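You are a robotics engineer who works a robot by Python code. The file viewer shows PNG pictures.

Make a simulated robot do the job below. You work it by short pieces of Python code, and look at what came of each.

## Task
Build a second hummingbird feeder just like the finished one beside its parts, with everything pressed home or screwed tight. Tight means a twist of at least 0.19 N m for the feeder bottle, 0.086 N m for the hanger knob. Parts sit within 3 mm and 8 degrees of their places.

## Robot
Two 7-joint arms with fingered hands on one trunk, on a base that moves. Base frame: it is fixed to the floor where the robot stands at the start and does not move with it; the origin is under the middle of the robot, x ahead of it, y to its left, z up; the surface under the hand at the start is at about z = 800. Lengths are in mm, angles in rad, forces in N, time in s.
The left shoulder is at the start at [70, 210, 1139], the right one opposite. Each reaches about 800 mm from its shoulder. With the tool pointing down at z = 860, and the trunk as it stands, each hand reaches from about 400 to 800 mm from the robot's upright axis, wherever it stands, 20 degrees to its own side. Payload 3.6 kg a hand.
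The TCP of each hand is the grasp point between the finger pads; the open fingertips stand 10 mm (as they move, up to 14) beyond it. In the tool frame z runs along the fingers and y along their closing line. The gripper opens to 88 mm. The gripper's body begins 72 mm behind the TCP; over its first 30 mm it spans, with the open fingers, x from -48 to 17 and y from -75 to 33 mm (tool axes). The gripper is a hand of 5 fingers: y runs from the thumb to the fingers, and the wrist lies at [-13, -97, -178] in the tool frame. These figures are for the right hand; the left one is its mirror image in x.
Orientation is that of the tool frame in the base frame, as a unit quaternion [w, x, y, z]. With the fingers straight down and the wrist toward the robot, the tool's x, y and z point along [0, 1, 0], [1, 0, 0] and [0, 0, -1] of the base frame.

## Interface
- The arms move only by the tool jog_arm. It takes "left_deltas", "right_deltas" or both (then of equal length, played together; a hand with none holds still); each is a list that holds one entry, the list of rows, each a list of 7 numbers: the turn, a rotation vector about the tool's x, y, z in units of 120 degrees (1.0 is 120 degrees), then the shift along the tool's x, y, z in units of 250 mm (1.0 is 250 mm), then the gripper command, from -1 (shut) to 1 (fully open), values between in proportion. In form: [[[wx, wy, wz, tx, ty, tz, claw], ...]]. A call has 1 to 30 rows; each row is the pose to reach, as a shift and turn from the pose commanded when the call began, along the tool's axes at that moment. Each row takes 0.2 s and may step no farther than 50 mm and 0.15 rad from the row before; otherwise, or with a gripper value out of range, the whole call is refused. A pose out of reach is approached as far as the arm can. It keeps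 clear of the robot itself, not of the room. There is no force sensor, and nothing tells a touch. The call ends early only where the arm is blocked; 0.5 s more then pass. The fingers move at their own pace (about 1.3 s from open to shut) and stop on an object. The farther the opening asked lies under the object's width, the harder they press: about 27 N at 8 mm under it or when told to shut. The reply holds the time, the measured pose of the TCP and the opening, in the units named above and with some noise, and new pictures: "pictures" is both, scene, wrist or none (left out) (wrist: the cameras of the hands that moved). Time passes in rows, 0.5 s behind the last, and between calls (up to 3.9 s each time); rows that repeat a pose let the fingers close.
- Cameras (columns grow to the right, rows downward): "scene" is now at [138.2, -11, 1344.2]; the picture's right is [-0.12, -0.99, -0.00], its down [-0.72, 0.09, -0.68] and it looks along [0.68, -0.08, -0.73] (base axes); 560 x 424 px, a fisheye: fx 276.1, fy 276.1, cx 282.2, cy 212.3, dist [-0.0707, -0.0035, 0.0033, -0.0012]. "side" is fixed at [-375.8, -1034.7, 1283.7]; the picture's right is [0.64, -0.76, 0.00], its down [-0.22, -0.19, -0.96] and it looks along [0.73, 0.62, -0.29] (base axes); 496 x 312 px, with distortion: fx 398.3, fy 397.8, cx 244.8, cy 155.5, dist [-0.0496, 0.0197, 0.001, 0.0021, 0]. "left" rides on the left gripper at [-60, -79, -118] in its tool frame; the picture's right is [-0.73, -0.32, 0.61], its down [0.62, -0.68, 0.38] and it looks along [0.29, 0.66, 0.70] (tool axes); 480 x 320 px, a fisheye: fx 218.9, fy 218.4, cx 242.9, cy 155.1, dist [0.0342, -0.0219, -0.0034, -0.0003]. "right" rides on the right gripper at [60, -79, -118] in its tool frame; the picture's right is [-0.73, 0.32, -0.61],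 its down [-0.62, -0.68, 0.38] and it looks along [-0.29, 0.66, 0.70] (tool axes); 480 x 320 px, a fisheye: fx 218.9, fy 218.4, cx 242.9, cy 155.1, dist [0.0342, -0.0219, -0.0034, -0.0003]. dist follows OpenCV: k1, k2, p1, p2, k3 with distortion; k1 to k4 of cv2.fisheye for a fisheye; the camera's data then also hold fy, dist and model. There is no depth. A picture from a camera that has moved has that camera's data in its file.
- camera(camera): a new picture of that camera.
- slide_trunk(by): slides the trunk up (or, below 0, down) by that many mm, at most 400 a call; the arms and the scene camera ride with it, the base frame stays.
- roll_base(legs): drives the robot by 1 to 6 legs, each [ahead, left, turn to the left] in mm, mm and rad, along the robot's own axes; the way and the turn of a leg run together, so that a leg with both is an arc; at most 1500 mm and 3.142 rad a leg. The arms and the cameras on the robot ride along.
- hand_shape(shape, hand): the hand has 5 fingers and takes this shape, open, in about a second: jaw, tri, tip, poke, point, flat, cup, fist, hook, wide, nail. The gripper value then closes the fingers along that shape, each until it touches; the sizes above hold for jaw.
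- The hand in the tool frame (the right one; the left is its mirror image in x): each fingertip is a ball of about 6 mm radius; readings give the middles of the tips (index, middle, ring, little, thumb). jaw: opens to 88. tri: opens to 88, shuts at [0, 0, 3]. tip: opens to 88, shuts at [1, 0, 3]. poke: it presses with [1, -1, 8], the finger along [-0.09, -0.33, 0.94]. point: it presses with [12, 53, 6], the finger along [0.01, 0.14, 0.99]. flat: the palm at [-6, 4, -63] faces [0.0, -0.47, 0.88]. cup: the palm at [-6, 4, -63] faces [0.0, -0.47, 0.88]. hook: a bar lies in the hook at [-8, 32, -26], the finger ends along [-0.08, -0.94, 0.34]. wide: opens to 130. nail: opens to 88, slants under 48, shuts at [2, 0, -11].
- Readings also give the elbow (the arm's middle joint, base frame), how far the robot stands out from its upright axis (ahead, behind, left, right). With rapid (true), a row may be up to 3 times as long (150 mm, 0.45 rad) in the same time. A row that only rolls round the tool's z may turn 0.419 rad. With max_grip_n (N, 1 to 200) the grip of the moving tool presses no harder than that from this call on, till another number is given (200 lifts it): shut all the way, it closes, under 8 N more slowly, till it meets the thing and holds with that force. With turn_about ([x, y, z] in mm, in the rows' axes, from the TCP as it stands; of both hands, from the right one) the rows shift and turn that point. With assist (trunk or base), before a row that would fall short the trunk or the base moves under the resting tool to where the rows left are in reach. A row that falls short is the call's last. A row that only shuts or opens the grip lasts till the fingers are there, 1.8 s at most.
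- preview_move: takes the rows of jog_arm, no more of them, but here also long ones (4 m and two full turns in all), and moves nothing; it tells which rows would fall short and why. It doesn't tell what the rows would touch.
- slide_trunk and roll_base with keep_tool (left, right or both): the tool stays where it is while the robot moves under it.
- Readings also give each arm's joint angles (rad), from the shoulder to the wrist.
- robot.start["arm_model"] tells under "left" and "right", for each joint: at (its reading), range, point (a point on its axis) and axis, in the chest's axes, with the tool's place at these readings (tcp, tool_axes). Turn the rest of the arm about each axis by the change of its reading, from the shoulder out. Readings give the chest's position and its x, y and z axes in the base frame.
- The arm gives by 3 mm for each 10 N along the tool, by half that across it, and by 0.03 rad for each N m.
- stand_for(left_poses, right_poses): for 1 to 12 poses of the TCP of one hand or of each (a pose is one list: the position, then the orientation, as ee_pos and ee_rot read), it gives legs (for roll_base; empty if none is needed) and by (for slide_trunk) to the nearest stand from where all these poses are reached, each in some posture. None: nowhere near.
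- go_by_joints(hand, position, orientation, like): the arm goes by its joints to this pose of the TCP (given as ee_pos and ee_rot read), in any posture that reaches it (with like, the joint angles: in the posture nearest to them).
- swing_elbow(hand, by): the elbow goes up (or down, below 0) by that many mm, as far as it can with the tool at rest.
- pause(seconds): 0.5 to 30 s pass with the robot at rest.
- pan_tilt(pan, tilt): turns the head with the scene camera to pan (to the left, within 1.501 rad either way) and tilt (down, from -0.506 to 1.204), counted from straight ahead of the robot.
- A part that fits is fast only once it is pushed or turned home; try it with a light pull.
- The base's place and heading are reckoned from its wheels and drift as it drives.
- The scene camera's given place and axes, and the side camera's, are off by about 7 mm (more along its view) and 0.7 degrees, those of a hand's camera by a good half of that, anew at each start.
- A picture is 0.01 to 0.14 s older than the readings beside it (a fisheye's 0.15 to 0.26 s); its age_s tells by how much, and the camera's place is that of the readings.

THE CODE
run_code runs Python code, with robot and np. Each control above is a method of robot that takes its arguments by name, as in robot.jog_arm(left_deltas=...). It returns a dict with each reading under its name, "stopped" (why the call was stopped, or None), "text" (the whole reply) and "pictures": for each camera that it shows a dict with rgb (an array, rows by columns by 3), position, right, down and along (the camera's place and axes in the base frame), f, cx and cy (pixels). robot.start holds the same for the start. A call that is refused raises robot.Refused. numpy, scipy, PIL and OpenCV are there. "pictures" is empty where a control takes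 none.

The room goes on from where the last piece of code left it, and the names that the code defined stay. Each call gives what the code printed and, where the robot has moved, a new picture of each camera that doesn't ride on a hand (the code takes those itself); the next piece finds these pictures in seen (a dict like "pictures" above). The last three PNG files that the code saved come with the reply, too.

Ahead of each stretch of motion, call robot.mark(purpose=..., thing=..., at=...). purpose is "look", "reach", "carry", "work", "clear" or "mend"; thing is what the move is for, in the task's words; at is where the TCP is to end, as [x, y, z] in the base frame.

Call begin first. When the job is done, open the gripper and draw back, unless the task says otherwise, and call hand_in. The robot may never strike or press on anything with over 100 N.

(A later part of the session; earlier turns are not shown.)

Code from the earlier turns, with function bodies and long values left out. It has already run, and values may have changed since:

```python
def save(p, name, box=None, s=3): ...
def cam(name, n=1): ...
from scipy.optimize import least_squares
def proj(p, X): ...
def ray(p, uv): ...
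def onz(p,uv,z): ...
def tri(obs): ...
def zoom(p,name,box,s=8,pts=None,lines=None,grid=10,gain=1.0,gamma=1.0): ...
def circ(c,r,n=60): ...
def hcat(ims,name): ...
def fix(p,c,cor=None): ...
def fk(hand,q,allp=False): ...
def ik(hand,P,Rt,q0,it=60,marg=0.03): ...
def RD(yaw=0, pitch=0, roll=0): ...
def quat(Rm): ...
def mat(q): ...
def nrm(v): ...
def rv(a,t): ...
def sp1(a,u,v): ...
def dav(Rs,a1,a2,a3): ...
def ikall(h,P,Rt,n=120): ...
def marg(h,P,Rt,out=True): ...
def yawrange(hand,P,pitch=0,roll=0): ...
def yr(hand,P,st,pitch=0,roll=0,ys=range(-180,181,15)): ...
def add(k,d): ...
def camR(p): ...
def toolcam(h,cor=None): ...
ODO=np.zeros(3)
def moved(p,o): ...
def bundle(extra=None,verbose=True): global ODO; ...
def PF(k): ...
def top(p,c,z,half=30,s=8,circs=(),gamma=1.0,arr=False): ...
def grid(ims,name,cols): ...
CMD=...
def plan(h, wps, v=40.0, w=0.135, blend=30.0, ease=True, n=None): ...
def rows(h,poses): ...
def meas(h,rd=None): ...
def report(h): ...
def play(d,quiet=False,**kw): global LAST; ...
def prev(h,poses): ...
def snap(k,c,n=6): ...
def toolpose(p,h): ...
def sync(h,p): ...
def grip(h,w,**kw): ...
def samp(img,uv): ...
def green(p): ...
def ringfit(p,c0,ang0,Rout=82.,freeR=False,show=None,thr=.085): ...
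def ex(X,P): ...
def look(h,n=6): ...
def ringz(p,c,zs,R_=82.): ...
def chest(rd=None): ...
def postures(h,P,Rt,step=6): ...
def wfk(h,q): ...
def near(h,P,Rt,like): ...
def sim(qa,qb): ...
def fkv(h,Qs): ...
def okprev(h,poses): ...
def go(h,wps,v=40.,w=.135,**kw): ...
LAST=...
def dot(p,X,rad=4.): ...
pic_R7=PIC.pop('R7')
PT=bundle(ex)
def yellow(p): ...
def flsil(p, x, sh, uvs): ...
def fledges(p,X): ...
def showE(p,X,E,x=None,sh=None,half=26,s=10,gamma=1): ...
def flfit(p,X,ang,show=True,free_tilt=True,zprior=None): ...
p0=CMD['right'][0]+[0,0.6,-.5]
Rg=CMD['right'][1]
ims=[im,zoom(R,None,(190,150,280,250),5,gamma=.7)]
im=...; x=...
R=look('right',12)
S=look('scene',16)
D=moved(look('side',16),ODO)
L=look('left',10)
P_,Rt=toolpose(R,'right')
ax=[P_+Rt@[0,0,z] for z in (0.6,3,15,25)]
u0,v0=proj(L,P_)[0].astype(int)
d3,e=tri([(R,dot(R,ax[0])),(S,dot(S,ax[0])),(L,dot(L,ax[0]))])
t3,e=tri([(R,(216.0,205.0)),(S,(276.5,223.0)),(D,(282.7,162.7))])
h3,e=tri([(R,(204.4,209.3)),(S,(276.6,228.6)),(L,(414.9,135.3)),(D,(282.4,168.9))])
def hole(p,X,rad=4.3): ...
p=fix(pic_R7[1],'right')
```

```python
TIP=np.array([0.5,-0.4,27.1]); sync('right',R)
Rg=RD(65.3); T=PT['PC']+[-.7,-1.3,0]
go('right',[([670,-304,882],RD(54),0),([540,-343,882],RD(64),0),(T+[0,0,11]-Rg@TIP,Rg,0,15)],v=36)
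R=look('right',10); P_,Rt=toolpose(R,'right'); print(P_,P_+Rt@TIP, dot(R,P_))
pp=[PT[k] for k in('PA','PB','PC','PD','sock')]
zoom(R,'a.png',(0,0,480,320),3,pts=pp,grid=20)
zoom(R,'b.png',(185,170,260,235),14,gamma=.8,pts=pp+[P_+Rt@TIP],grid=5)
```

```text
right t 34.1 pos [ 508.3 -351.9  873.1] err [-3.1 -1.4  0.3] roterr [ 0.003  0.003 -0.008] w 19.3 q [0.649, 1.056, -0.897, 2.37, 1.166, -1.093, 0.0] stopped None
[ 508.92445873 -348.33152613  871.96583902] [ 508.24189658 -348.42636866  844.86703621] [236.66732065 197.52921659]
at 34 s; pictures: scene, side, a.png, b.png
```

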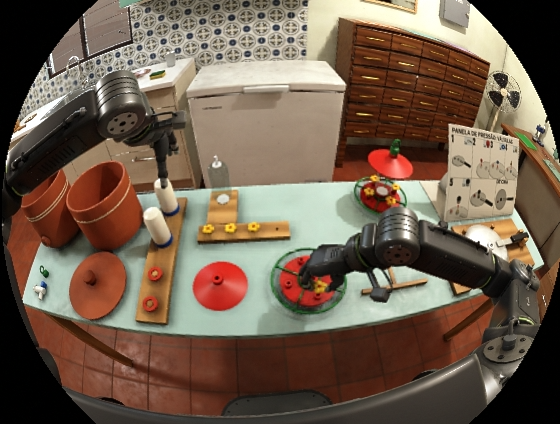

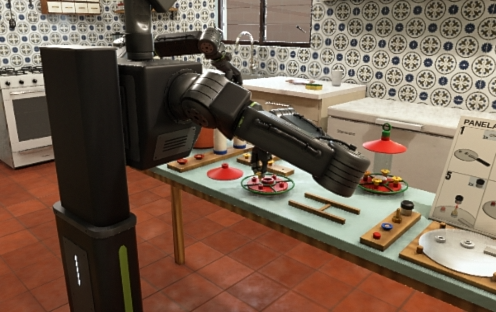

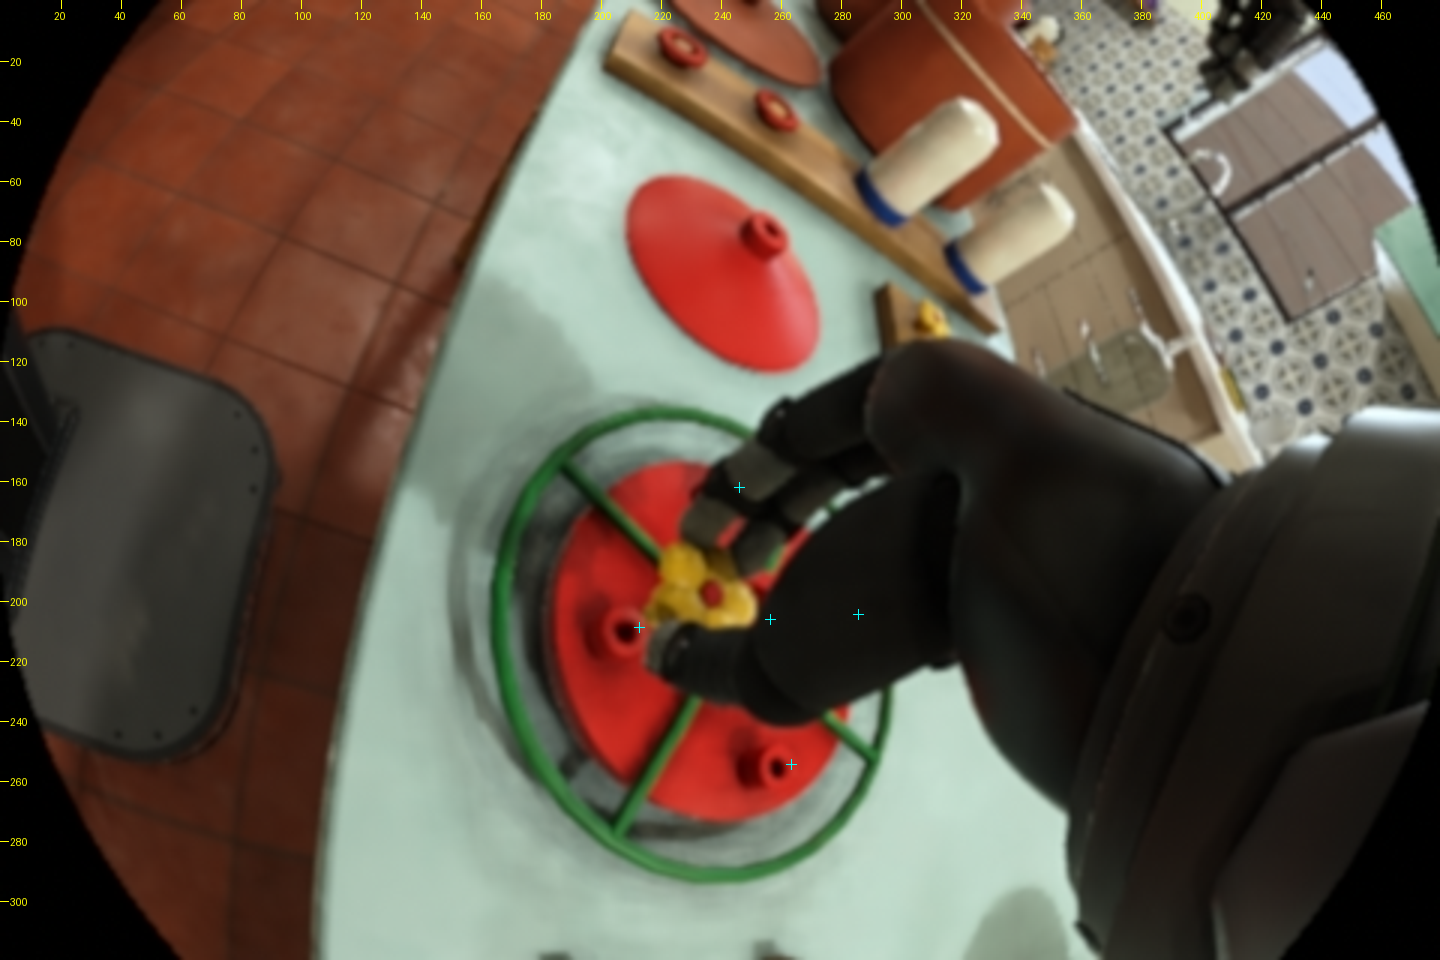

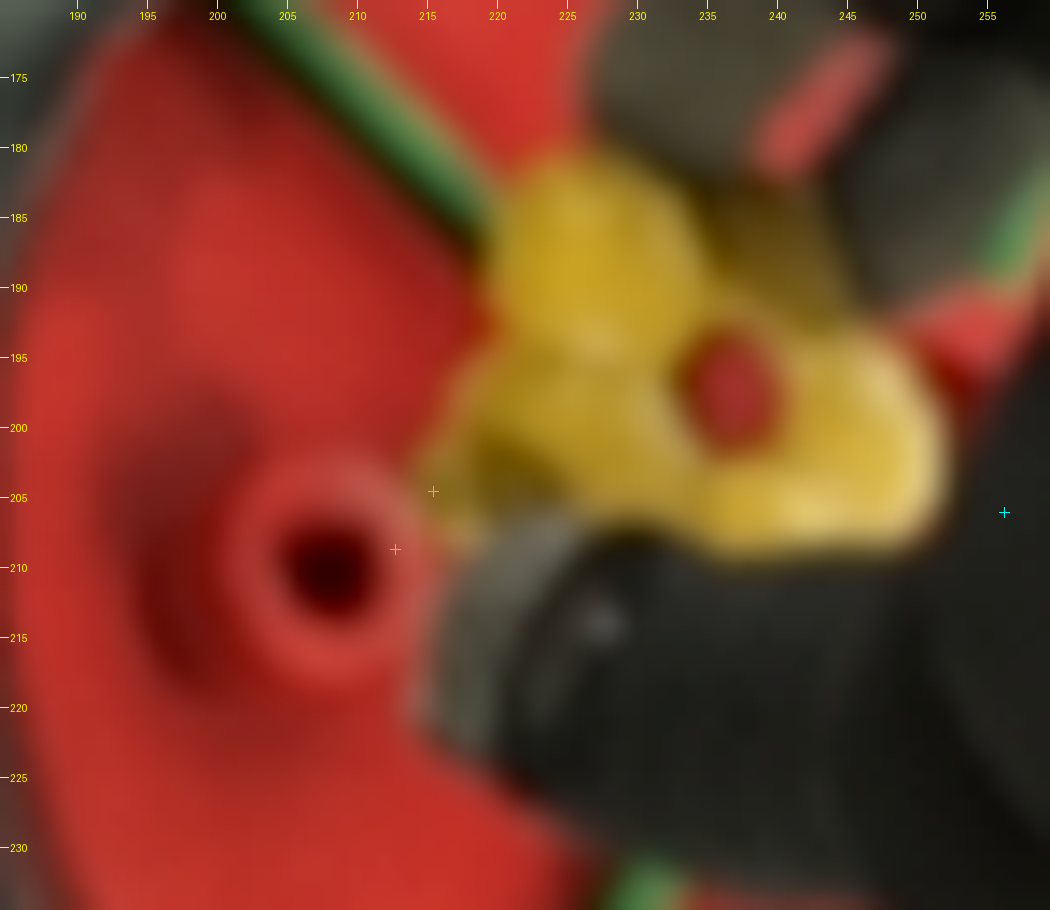

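```python
ZP=834.65; ZS=837.5
def basepts(b):
    return {k:np.array([b[0]+48.1*np.cos(b[3]-i*np.pi/2),b[1]+48.1*np.sin(b[3]-i*np.pi/2),b[2]]) for i,k in enumerate(('PA','PB','PC','PD'))}
def rimedges(p,c,rad=64.,n=120):
    a=p['rgb'].astype(float)+3; Y=(a[...,0]-a[...,1])/(a[...,0]+a[...,1]); an=np.linspace(0,2*np.pi,n,endpoint=False); E=[]
    s=np.arange(-7,7,.1)
    for t in an:
        d=np.array([np.cos(t),np.sin(t),0])
        if d@nrm(np.r_[p['position'][:2]-c[:2],0])>.3 and (p['position'][:2]-c[:2])@d[:2]>rad: continue
        uv=proj(p,np.array(c)+np.outer(rad+s,d)); y=samp(Y,uv); br=samp(a[...,1],uv)
        if y[:15].min()>.25 and np.abs(y[-15:]).max()<.12 and br[-15:].min()>55:
            g=samp(a[...,0]-a[...,1],uv); h=(np.median(g[20:45])+np.median(g[-25:]))/2; i=np.where(g>h)[0].max(); E.append(uv[i])
    return np.array(E)
p=fix(pic_R7[1],'right'); obs={k:hole(p,PT[k]+[1,-2,0]) for k in('PA','PB','PC','PD')}
s=least_squares(lambda b:np.concatenate([proj(p,basepts(b)[k])[0]-uv for k,uv in obs.items()]),[559,-340,ZP,.194]); print('R7 base',s.x.round(3),s.fun.round(2))
b7=s.x
for dz in(10,11,12): x=ringfit(p,[b7[0],b7[1],b7[2]-dz],56,freeR=True)
E=rimedges(p,np.r_[b7[:2],821.]);print(len(E))
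s=least_squares(lambda y:np.hypot(*(onz(p,E,b7[2]-y[0])[:,:2]-b7[:2]).T)-y[1],[14,64],loss='soft_l1',f_scale=.2);print('rim drop, radius',s.x,s.fun.std())
obs={'PC':hole(R,onz(R,(208,210),ZP)),'PB':hole(R,onz(R,(258.5,255.3),ZP))};print(obs)
s=least_squares(lambda b:np.concatenate([proj(R,basepts(b)[k])[0]-uv for k,uv in obs.items()]),[559,-340,ZP,.194]); print('now base',s.x.round(3),basepts(s.x)['PC'].round(1))
x=ringfit(R,[555,-341,824],56,Rout=83)
print('roof',onz(R,hole(R,onz(R,(256.3,75.8),PT['roof'][2])),PT['roof'][2])-PT['roof'])
S=look('scene',12);L=look('left',8);D=moved(look('side',12),ODO)
ax=[P_+Rt@[0.8,-1.1,-1.4],P_+Rt@TIP,PT['PC']]
u0,v0=proj(L,P_)[0].astype(int);print(u0,v0)
hcat([zoom(S,None,(300,270,340,310),17,pts=ax,grid=5),zoom(D,None,(245,165,280,195),22,pts=ax,grid=5)],'a.png')
```

```text
R7 base [ 5.60618e+02 -3.41779e+02  8.33198e+02  1.92000e-01] [ 0.07 -0.07  0.12  0.08 -0.06 -0.28 -0.15  0.27]
ring c [ 559.5 -341.5  823.2] tilt [-0.4 -0.3] ang 56.7 R 82.4 n 125 rms 0.62
ring c [ 559.5 -341.3  822.2] tilt [-0.4 -0.3] ang 56.7 R 82.9 n 125 rms 0.62
ring c [ 559.5 -341.1  821.2] tilt [-0.3 -0.3] ang 56.7 R 83.4 n 125 rms 0.62
112
rim drop, radius [13.29840899 64.46760976] 0.22023085505018317
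{'PC': array([208.06199207, 210.18204327]), 'PB': array([258.71140792, 255.60771842])}
now base [ 5.56135e+02 -3.41154e+02  8.31116e+02  1.93000e-01] [ 508.9 -350.4  831.1]
ring c [ 556.2 -340.5  820.4] tilt [0.  0.5] ang 57.3 R 83.0 n 87 rms 0.24
roof [-5.71771031 -2.7688372   0.        ]
518 195
at 34 s; pictures: a.png
```

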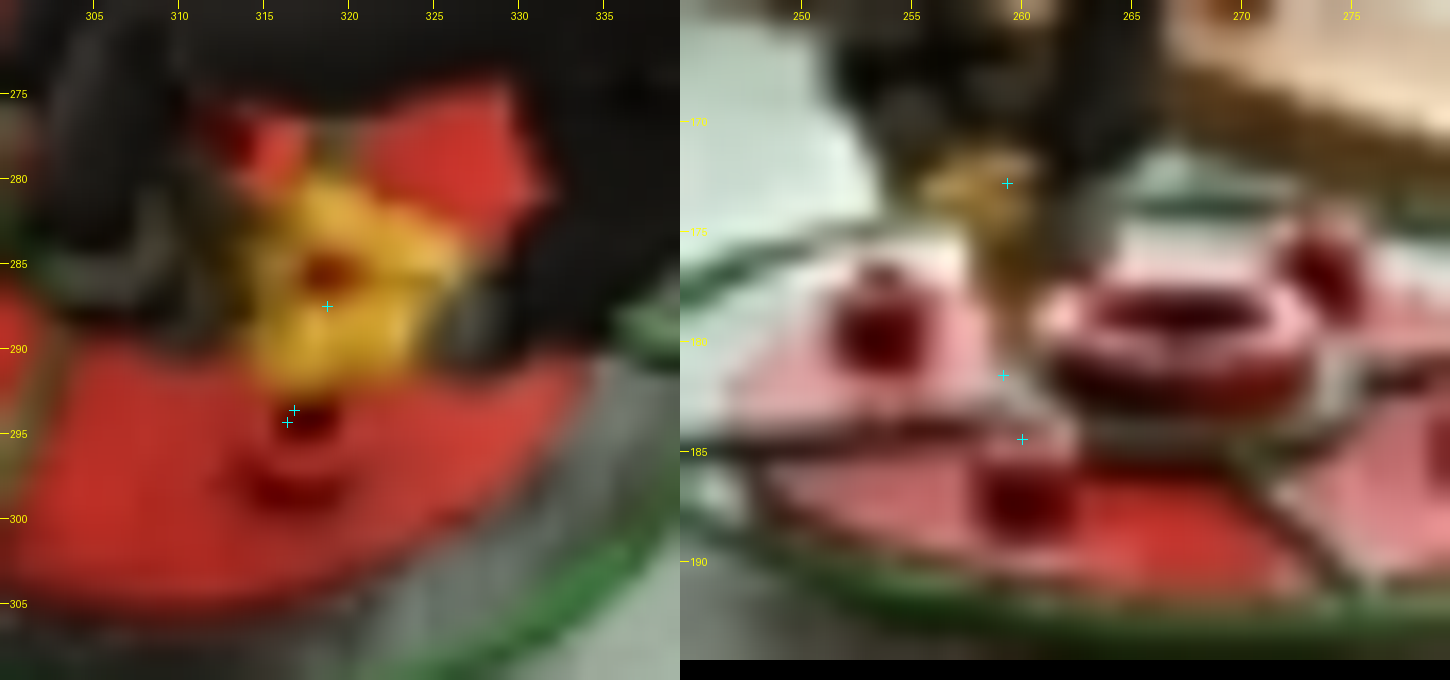

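```python
def tz(h,uv,z): return onz(toolcam(h),uv,z)
for z in(-1.4,-.5,.3,1): print('dot',tz('right',(236.7,197.4),z).round(1))
for z in(26,27,28,29): print('tip',tz('right',(215.8,205.2),z).round(1))
def basefit(p,b0,ports,ring=True,rim=True,sock=None,verbose=True):
    b0=np.array(b0,float); bp=basepts(b0)
    obs={k:(hole(p,bp[k]) if uv is None else hole(p,onz(p,uv,b0[2]))) for k,uv in ports.items()}
    E=rimedges(p,np.r_[b0[:2],b0[2]-13.3]) if rim else []
    zr=ringfit(p,[b0[0],b0[1],b0[2]-11],np.degrees(b0[3])+45,Rout=82.9) if ring else None
    def f(b):
        r=[(proj(p,basepts(b)[k])[0]-uv)/.2 for k,uv in obs.items()]
        if len(E): r.append((np.hypot(*(onz(p,E,b[2]-13.3)[:,:2]-b[:2]).T)-64.47)/(.25*np.sqrt(len(E)/6)))
        if ring: r.append([(b[2]-11-zr[2])/.7,*((b[:2]-zr[:2])/1.)])
        r.append([(b[3]-b0[3])/.02])
        return np.concatenate(r)
    s=least_squares(f,b0,loss='soft_l1',x_scale=[1,1,1,.02])
    sd=np.sqrt(np.diag(np.linalg.inv(s.jac.T@s.jac)))
    if verbose: print('base',s.x[:3].round(1),'ang',np.degrees(s.x[3]).round(1),'sd',sd[:3].round(2),'rim n',len(E),'cost',round(s.cost*2,1))
    return s.x,obs
B,obs=basefit(R,[556.1,-341.1,831.1,.193],{'PC':None,'PB':None})
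print(basepts(B)['PC'].round(1), onz(R,obs['PC'],B[2]).round(1))
```

```text
dot [-0.7 -0.7 -1.4]
dot [-1.1 -0.1 -0.5]
dot [-1.5  0.4  0.3]
dot [-1.8  0.9  1. ]
tip [ 0.4 -1.3 26. ]
tip [ 0.  -0.7 27. ]
tip [-0.4 -0.2 28. ]
tip [-0.7  0.3 29. ]
ring c [ 556.  -340.6  820.7] tilt [0.  0.5] ang 57.3 R 82.9 n 87 rms 0.24
base [ 555.7 -340.9  831.5] ang 11.4 sd [0.27 0.14 0.27] rim n 37 cost 9.8
[ 508.5 -350.4  831.5] [ 508.7 -350.5  831.5]
at 34 s; pictures: none, as the robot has not moved
```

```python
TIP=np.array([-0.1,-0.6,27.2]); sync('right',R)
T=np.array([508.6,-350.5,831.5]); Rg=RD(65.3)
go('right',[(T+[0,0,2.5]-Rg@TIP,Rg,0,6)])
def check(h,B,ports,port,tip,n=8,ring=True):
    p=look(h,n); P_,Rt=toolpose(p,h); B,obs=basefit(p,B,ports,ring=ring)
    T=basepts(B)[port]; t=P_+Rt@tip; print('port',T.round(1),'tip',t.round(1),'port - tip',(T-t).round(1),'dot',dot(p,P_).round(1))
    u0,v0=proj(p,t)[0].astype(int)
    zoom(p,'a.png',(u0-35,v0-35,u0+45,v0+30),13,gamma=.8,pts=[T,t],grid=5)
    return p,B,T,t
R,B,T,t=check('right',B,{'PB':None},'PC',TIP)
```

```text
right t 35.0 pos [ 507.3 -351.2  863.2] err [-1.5 -1.3  2. ] roterr [ 0.001  0.006 -0.006] w 19.3 q [0.628, 1.056, -0.908, 2.356, 1.148, -1.072, -0.016] stopped None
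ring c [ 558.8 -340.3  822. ] tilt [ 0.3 -0.1] ang 57.2 R 82.9 n 85 rms 0.28
base [ 558.  -340.7  832.9] ang 11.4 sd [0.36 0.19 0.27] rim n 32 cost 3.9
port [ 510.8 -350.2  832.9] tip [ 508.6 -350.5  836.8] port - tip [ 2.2  0.3 -3.9] dot [236.7 197.5]
at 35 s; pictures: scene, side, a.png
```

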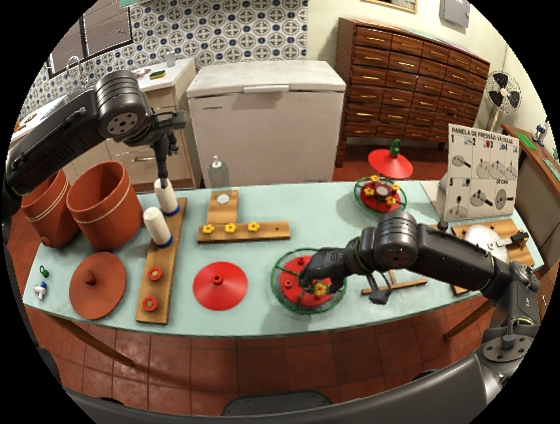

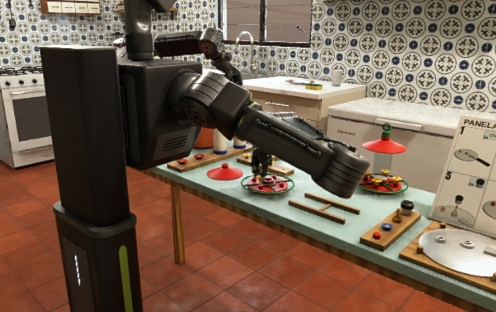

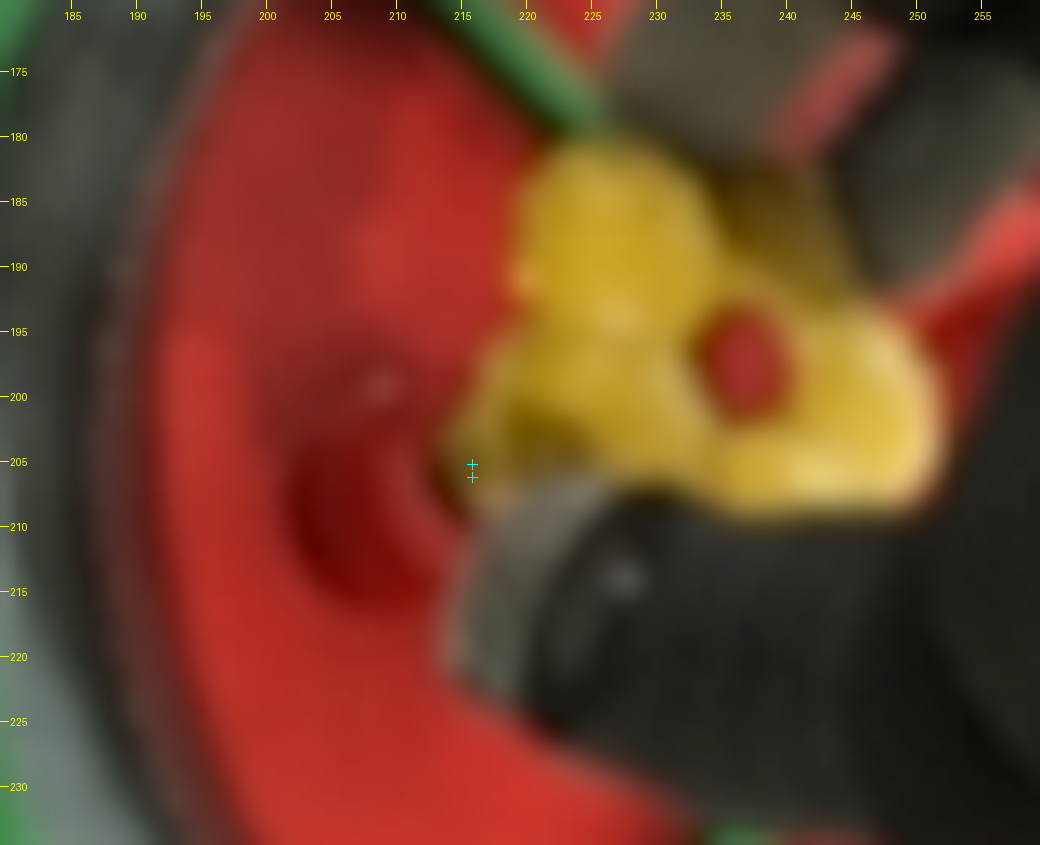

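```python
go('right',[(CMD['right'][0]+[2.0,0.3,-3.0],None,0,3)])
R,B,T,t=check('right',B,{'PB':None},'PC',TIP)
```

```text
right t 35.9 pos [ 510.9 -352.9  859.3] err [ 0.1 -3.3  1.1] roterr [-0.001 -0.004  0.002] w 19.3 q [0.627, 1.051, -0.913, 2.344, 1.143, -1.065, -0.033] stopped None
ring c [ 560.1 -340.7  822.6] tilt [ 0.1 -0. ] ang 57.1 R 82.9 n 86 rms 0.23
base [ 559.6 -341.   833.3] ang 10.8 sd [0.34 0.18 0.26] rim n 33 cost 2.8
port [ 512.4 -350.1  833.3] tip [ 512.1 -350.7  832.9] port - tip [0.2 0.6 0.4] dot [236.7 197.5]
at 36 s; pictures: scene, side, a.png
```

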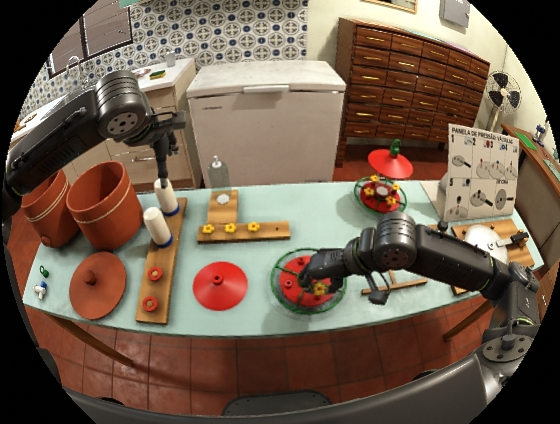

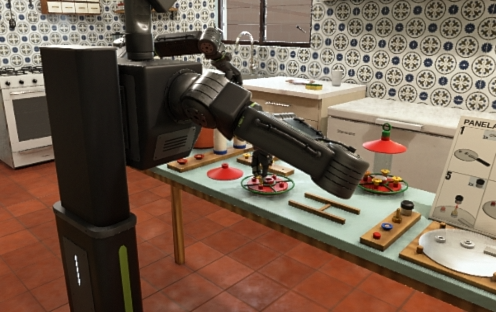

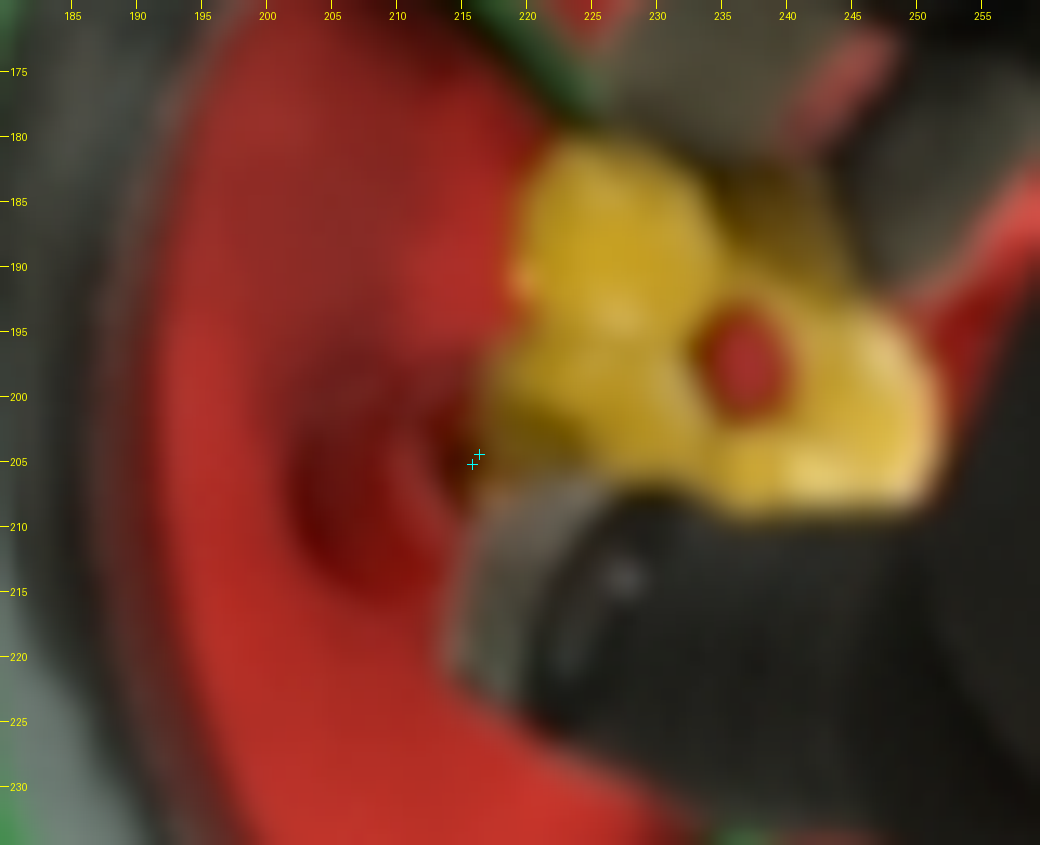

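```python
robot.mark(purpose='work',thing='flower',at=[511,-350,848])
go('right',[(CMD['right'][0]+[0.1,0.4,-12.0],None,0,3)])
R,B,T,t=check('right',B,{'PB':None},'PC',TIP)
P_,Rt=toolpose(R,'right'); dt=P_+Rt@tz('right',dot(R,P_),-1); print('dot over port',(dt-T).round(1))
D=moved(look('side',12),ODO)
hcat([zoom(D,None,(235,150,305,205),11,gamma=.8),zoom(D,None,(345,150,415,205),11,gamma=.8)],'b.png')
```

```text
right t 37.2 pos [ 510.8 -352.8  849.5] err [-0.1 -3.6  3.3] roterr [-0.001 -0.004  0.002] w 19.4 q [0.604, 1.049, -0.925, 2.33, 1.121, -1.04, -0.047] stopped None
ring c [ 559.6 -341.1  822.5] tilt [0.  0.1] ang 57.3 R 82.9 n 85 rms 0.25
base [ 559.5 -341.4  833.2] ang 10.8 sd [0.35 0.2  0.24] rim n 32 cost 4.3
port [ 512.2 -350.5  833.2] tip [ 511.3 -351.1  822.3] port - tip [ 0.9  0.6 10.8] dot [237.  197.3]
dot over port [ 0.  -0.6 17.4]
at 37 s; pictures: scene, side, a.png, b.png
```

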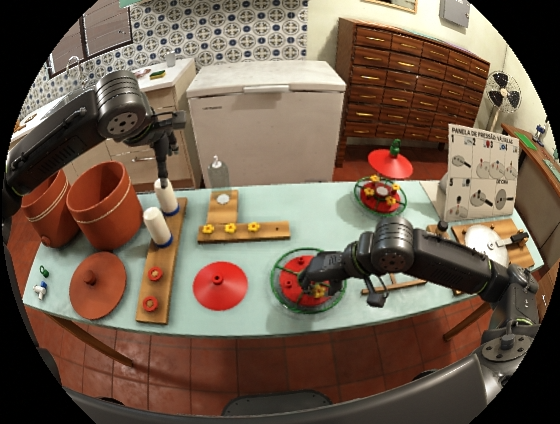

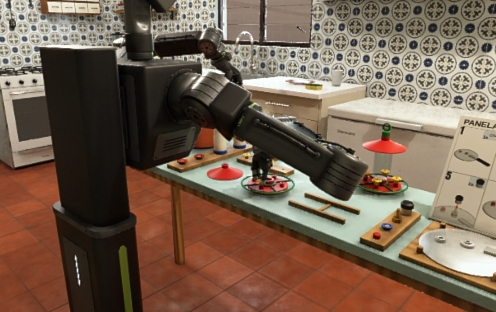

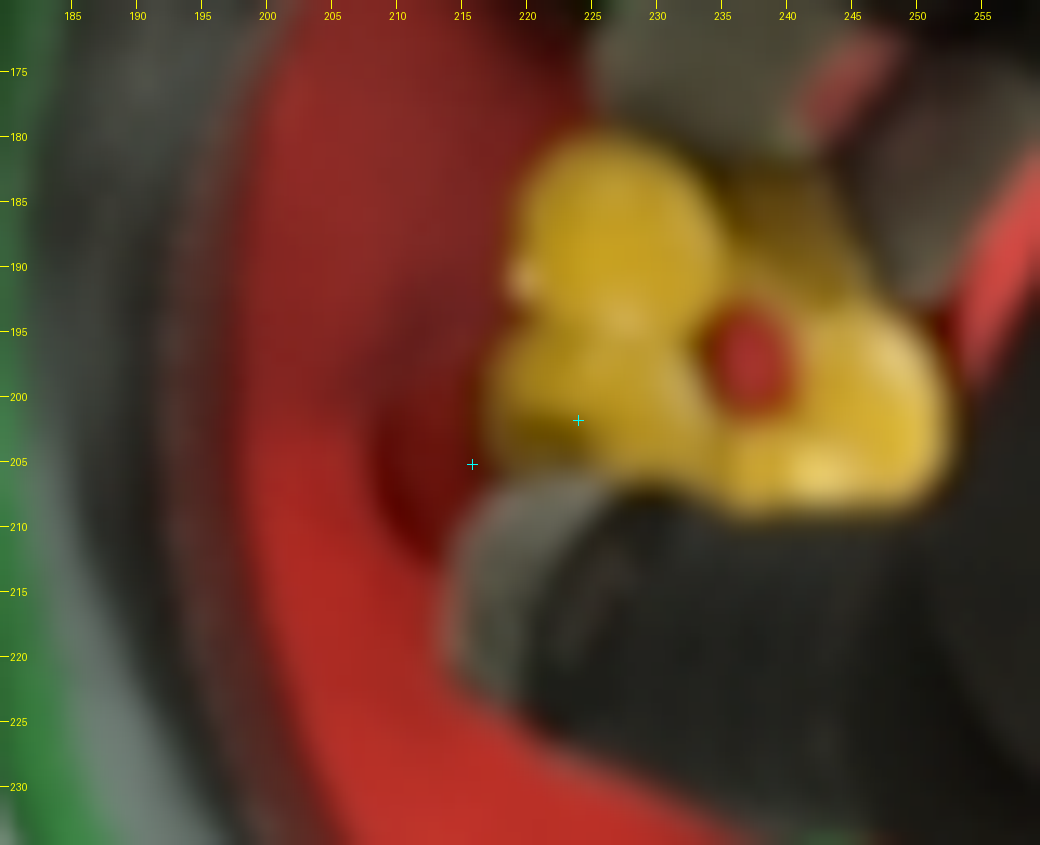

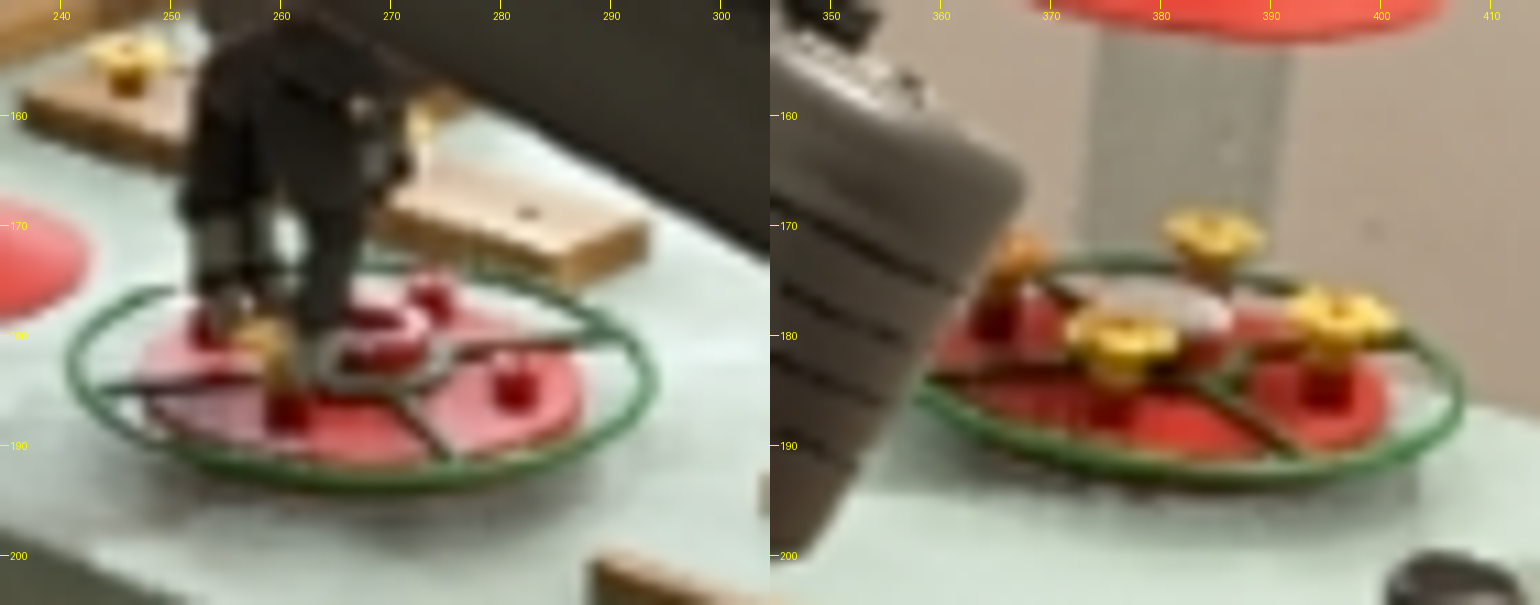

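```python
def cmdz(h):
    pv=robot.preview_move(**{h+'_deltas':[[[0,0,0,0,0,0,float(CMD[h][2]/44-1)]]]})
    tp=np.array([v for k,v in pv.items() if 'fingertips' in k][0]); P,Rm=meas(h)
    return (tp-(P+np.array(LAST[h+'_fingertips'])@Rm.T)).mean(0).round(1)
print('cmd - measured',cmdz('right'))
go('right',[(CMD['right'][0]+[0,0,-5.0],None,0,2)])
print('cmd - measured',cmdz('right'),LAST['right_fingertips'])
R,B,T,t=check('right',B,{'PB':None},'PC',TIP)
P_,Rt=toolpose(R,'right'); dt=P_+Rt@tz('right',dot(R,P_),-1); print('dot over port',(dt-T).round(1))
```

```text
cmd - measured [ 0.1  0.9 -1.8]
right t 38.2 pos [ 509.2 -350.9  848.5] err [-1.7 -1.7  7.3] roterr [ 0.003 -0.005  0.004] w 19.9 q [0.599, 1.047, -0.927, 2.327, 1.114, -1.035, -0.049] stopped None
cmd - measured [ 1.7 -0.9 -5.8] [[8.3, 14.7, 2.1], [-7.3, 17.0, 3.1], [-20.9, -3.5, -55.7], [-31.0, -5.2, -59.4], [1.0, -16.4, 2.7]]
ring c [ 561.7 -341.8  823.3] tilt [ 0.1 -0.2] ang 57.2 R 82.9 n 86 rms 0.27
base [ 561.2 -342.1  834. ] ang 11.4 sd [0.34 0.19 0.24] rim n 34 cost 5.1
port [ 514.1 -351.6  834. ] tip [ 512.8 -351.2  821.1] port - tip [ 1.3 -0.4 12.9] dot [238.  197.3]
dot over port [ 0.5  0.5 15.4]
at 38 s; pictures: scene, side, a.png
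```

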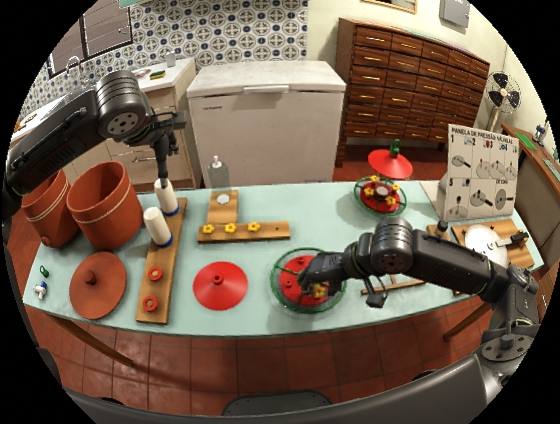

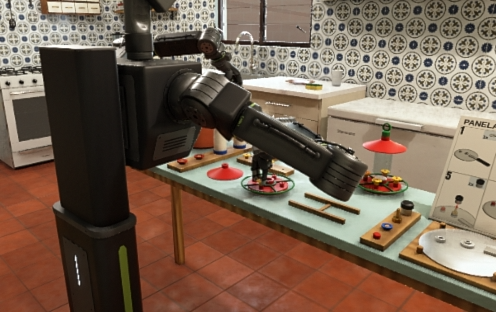

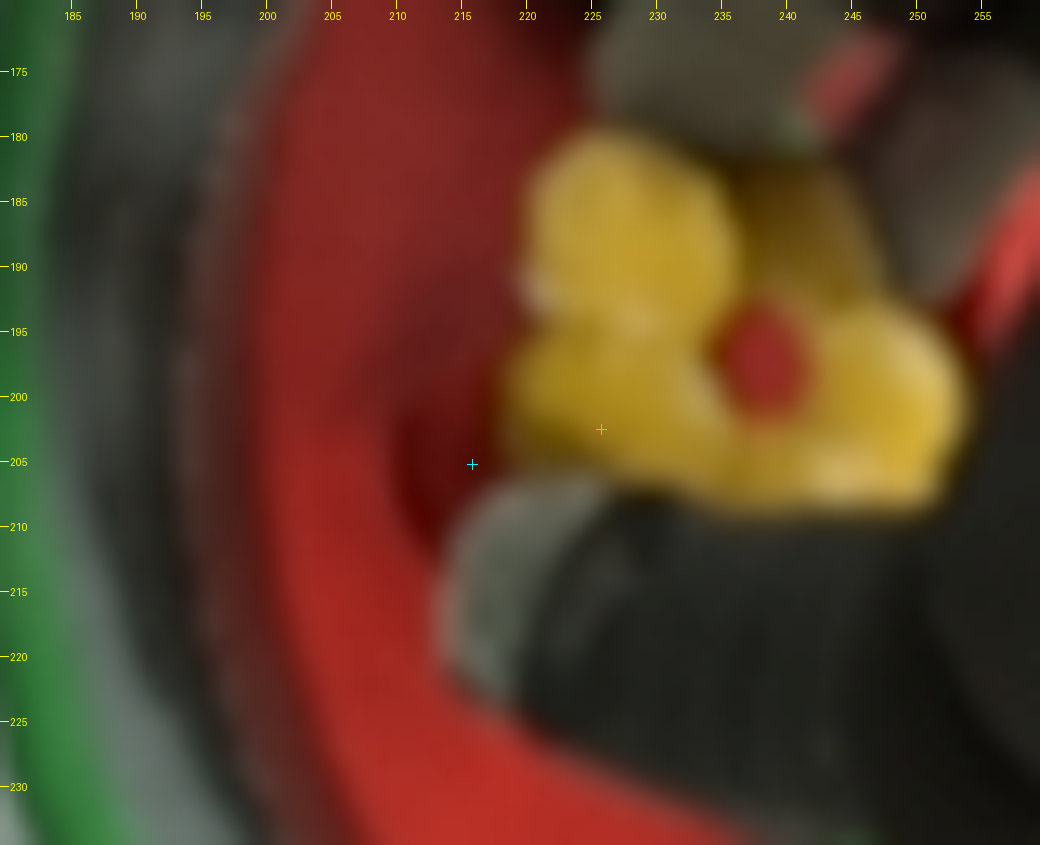

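```python
e=cmdz('right');print(e)
p0=CMD['right'][0]-e*[1,1,0]
go('right',[(p0+[0,0,-e[2]+2.5],None,0,4)])
print('cmd - measured',cmdz('right'))
R,B2,T,t=check('right',B,{'PB':None},'PC',TIP)
P_,Rt=toolpose(R,'right'); dt=P_+Rt@tz('right',dot(R,P_),-1); print('dot over port',(dt-T).round(1))
D=moved(look('side',12),ODO)
hcat([zoom(D,None,(235,150,305,205),11,gamma=.8),zoom(D,None,(345,150,415,205),11,gamma=.8)],'b.png')
```

```text
[ 1.7 -0.9 -5.8]
right t 39.5 pos [ 512.2 -350.5  851. ] err [ 3.  -2.2  1.5] roterr [-0.    -0.002  0.002] w 19.4 q [0.606, 1.045, -0.923, 2.337, 1.117, -1.049, -0.037] stopped None
cmd - measured [-2.8 -0.2 -0.3]
ring c [ 560.3 -338.2  824. ] tilt [-0.   0.2] ang 58.2 R 82.9 n 83 rms 0.26
base [ 560.  -338.8  834.9] ang 12.1 sd [0.35 0.19 0.28] rim n 30 cost 5.2
port [ 513.  -348.9  834.9] tip [ 511.1 -348.1  823.2] port - tip [ 1.9 -0.8 11.7] dot [237.7 198.3]
dot over port [-0.3  0.1 16.5]
at 39 s; pictures: scene, side, a.png, b.png
```

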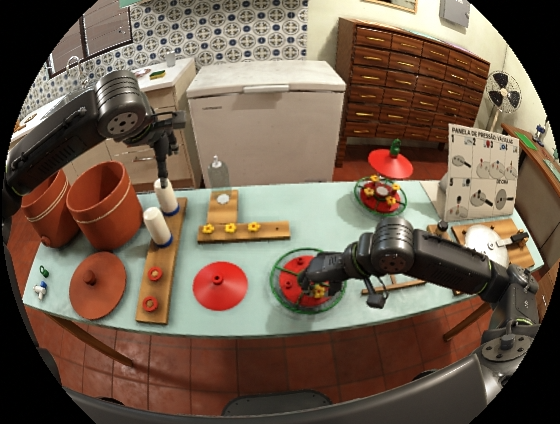

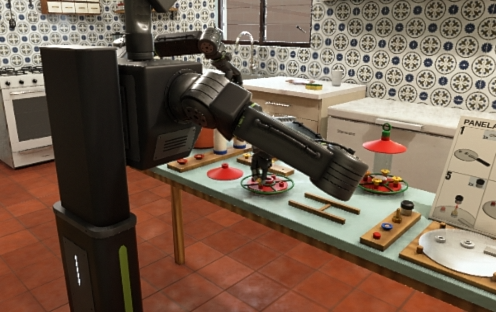

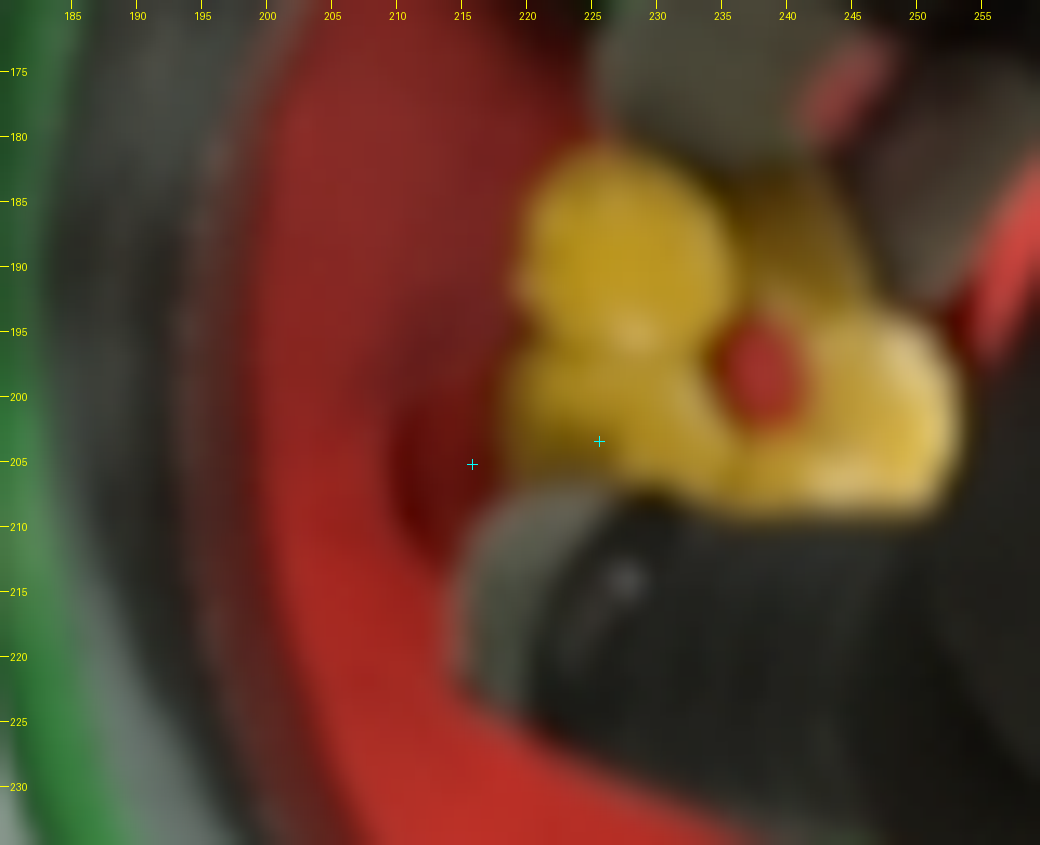

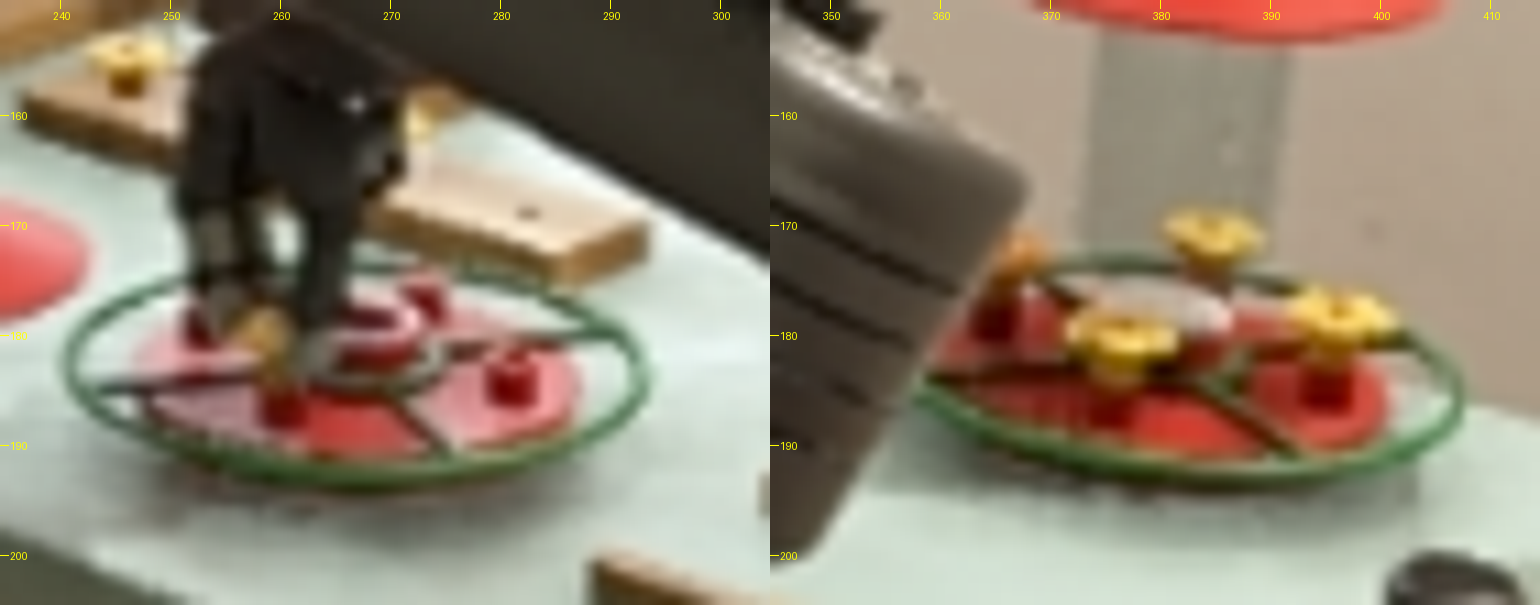

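```python
robot.mark(purpose='clear',thing='flower',at=[515,-345,880])
P_,Rt=sync('right',R); F=PT['F3']
p0=P_+[0,0,-1.0]
play({'right':[(p0,Rt,32.),(p0,Rt,42.),(p0+[0,0,1],Rt,44.),(p0+[0,0,8],Rt,44.),(p0+[1,0,22],Rt,44.)]})
R=look('right',8); B,obs=basefit(R,B2,{'PB':None}); T=basepts(B)['PC']
u=dot(R,T+[0,0,16]); r_=ray(R,u)[0]; s_=((T[:2]-R['position'][:2])@r_[:2])/(r_[:2]@r_[:2]); print('dot over port',(R['position']+s_*r_-T).round(1))
zoom(R,'b.png',(160,130,310,300),6,gamma=.8)
sync('right',R)
robot.mark(purpose='reach',thing='flower',at=[718,-233,834])
go('right',[([545,-332,885],RD(62),44),([690,-248,878],RD(52),44),([F[0],F[1],852],RD(50.7),44,20)],v=40)
R=look('right'); P_,Rt=toolpose(R,'right'); print(P_)
x,im=flfit(R,F-[0,0,2.4],-93.3,zprior=1); print('in tool',(Rt.T@(x[:3]-P_)).round(1))
D=moved(look('side',12),ODO);S=look('scene',8)
hcat([im,zoom(S,None,(265,240,350,320),7),zoom(D,None,(235,150,305,205),9,gamma=.8)],'a.png')
```

```text
right t 42.2 pos [ 510.8 -350.5  871.7] err [-1.4 -2.9  0.3] roterr [-0.002  0.002 -0.003] w 42.7 q [0.649, 1.051, -0.895, 2.363, 1.168, -1.093, -0.016] stopped None
ring c [ 562.8 -339.4  829. ] tilt [0.1 0.1] ang 58.7 R 82.9 n 87 rms 0.28
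base [ 562.5 -339.5  839.8] ang -3.6 sd [0.35 0.19 0.36] rim n 25 cost 41.1
dot over port [-3.4  4.4  8.9]
right t 44.4 pos [ 715.3 -234.7  850.2] err [-2.8 -1.7 -1.8] roterr [-0.001  0.009 -0.008] w 42.7 q [0.997, 0.391, -1.068, 1.492, 0.995, -1.114, 0.042] stopped None
[ 717.60183673 -233.35670453  849.24995427]
flower [ 720.5 -231.5  830. ] tilt [1.3 1.5] ang -93.2 n 109
in tool [-1.2  3.4 19.3]
at 44 s; pictures: scene, side, b.png, a.png
```

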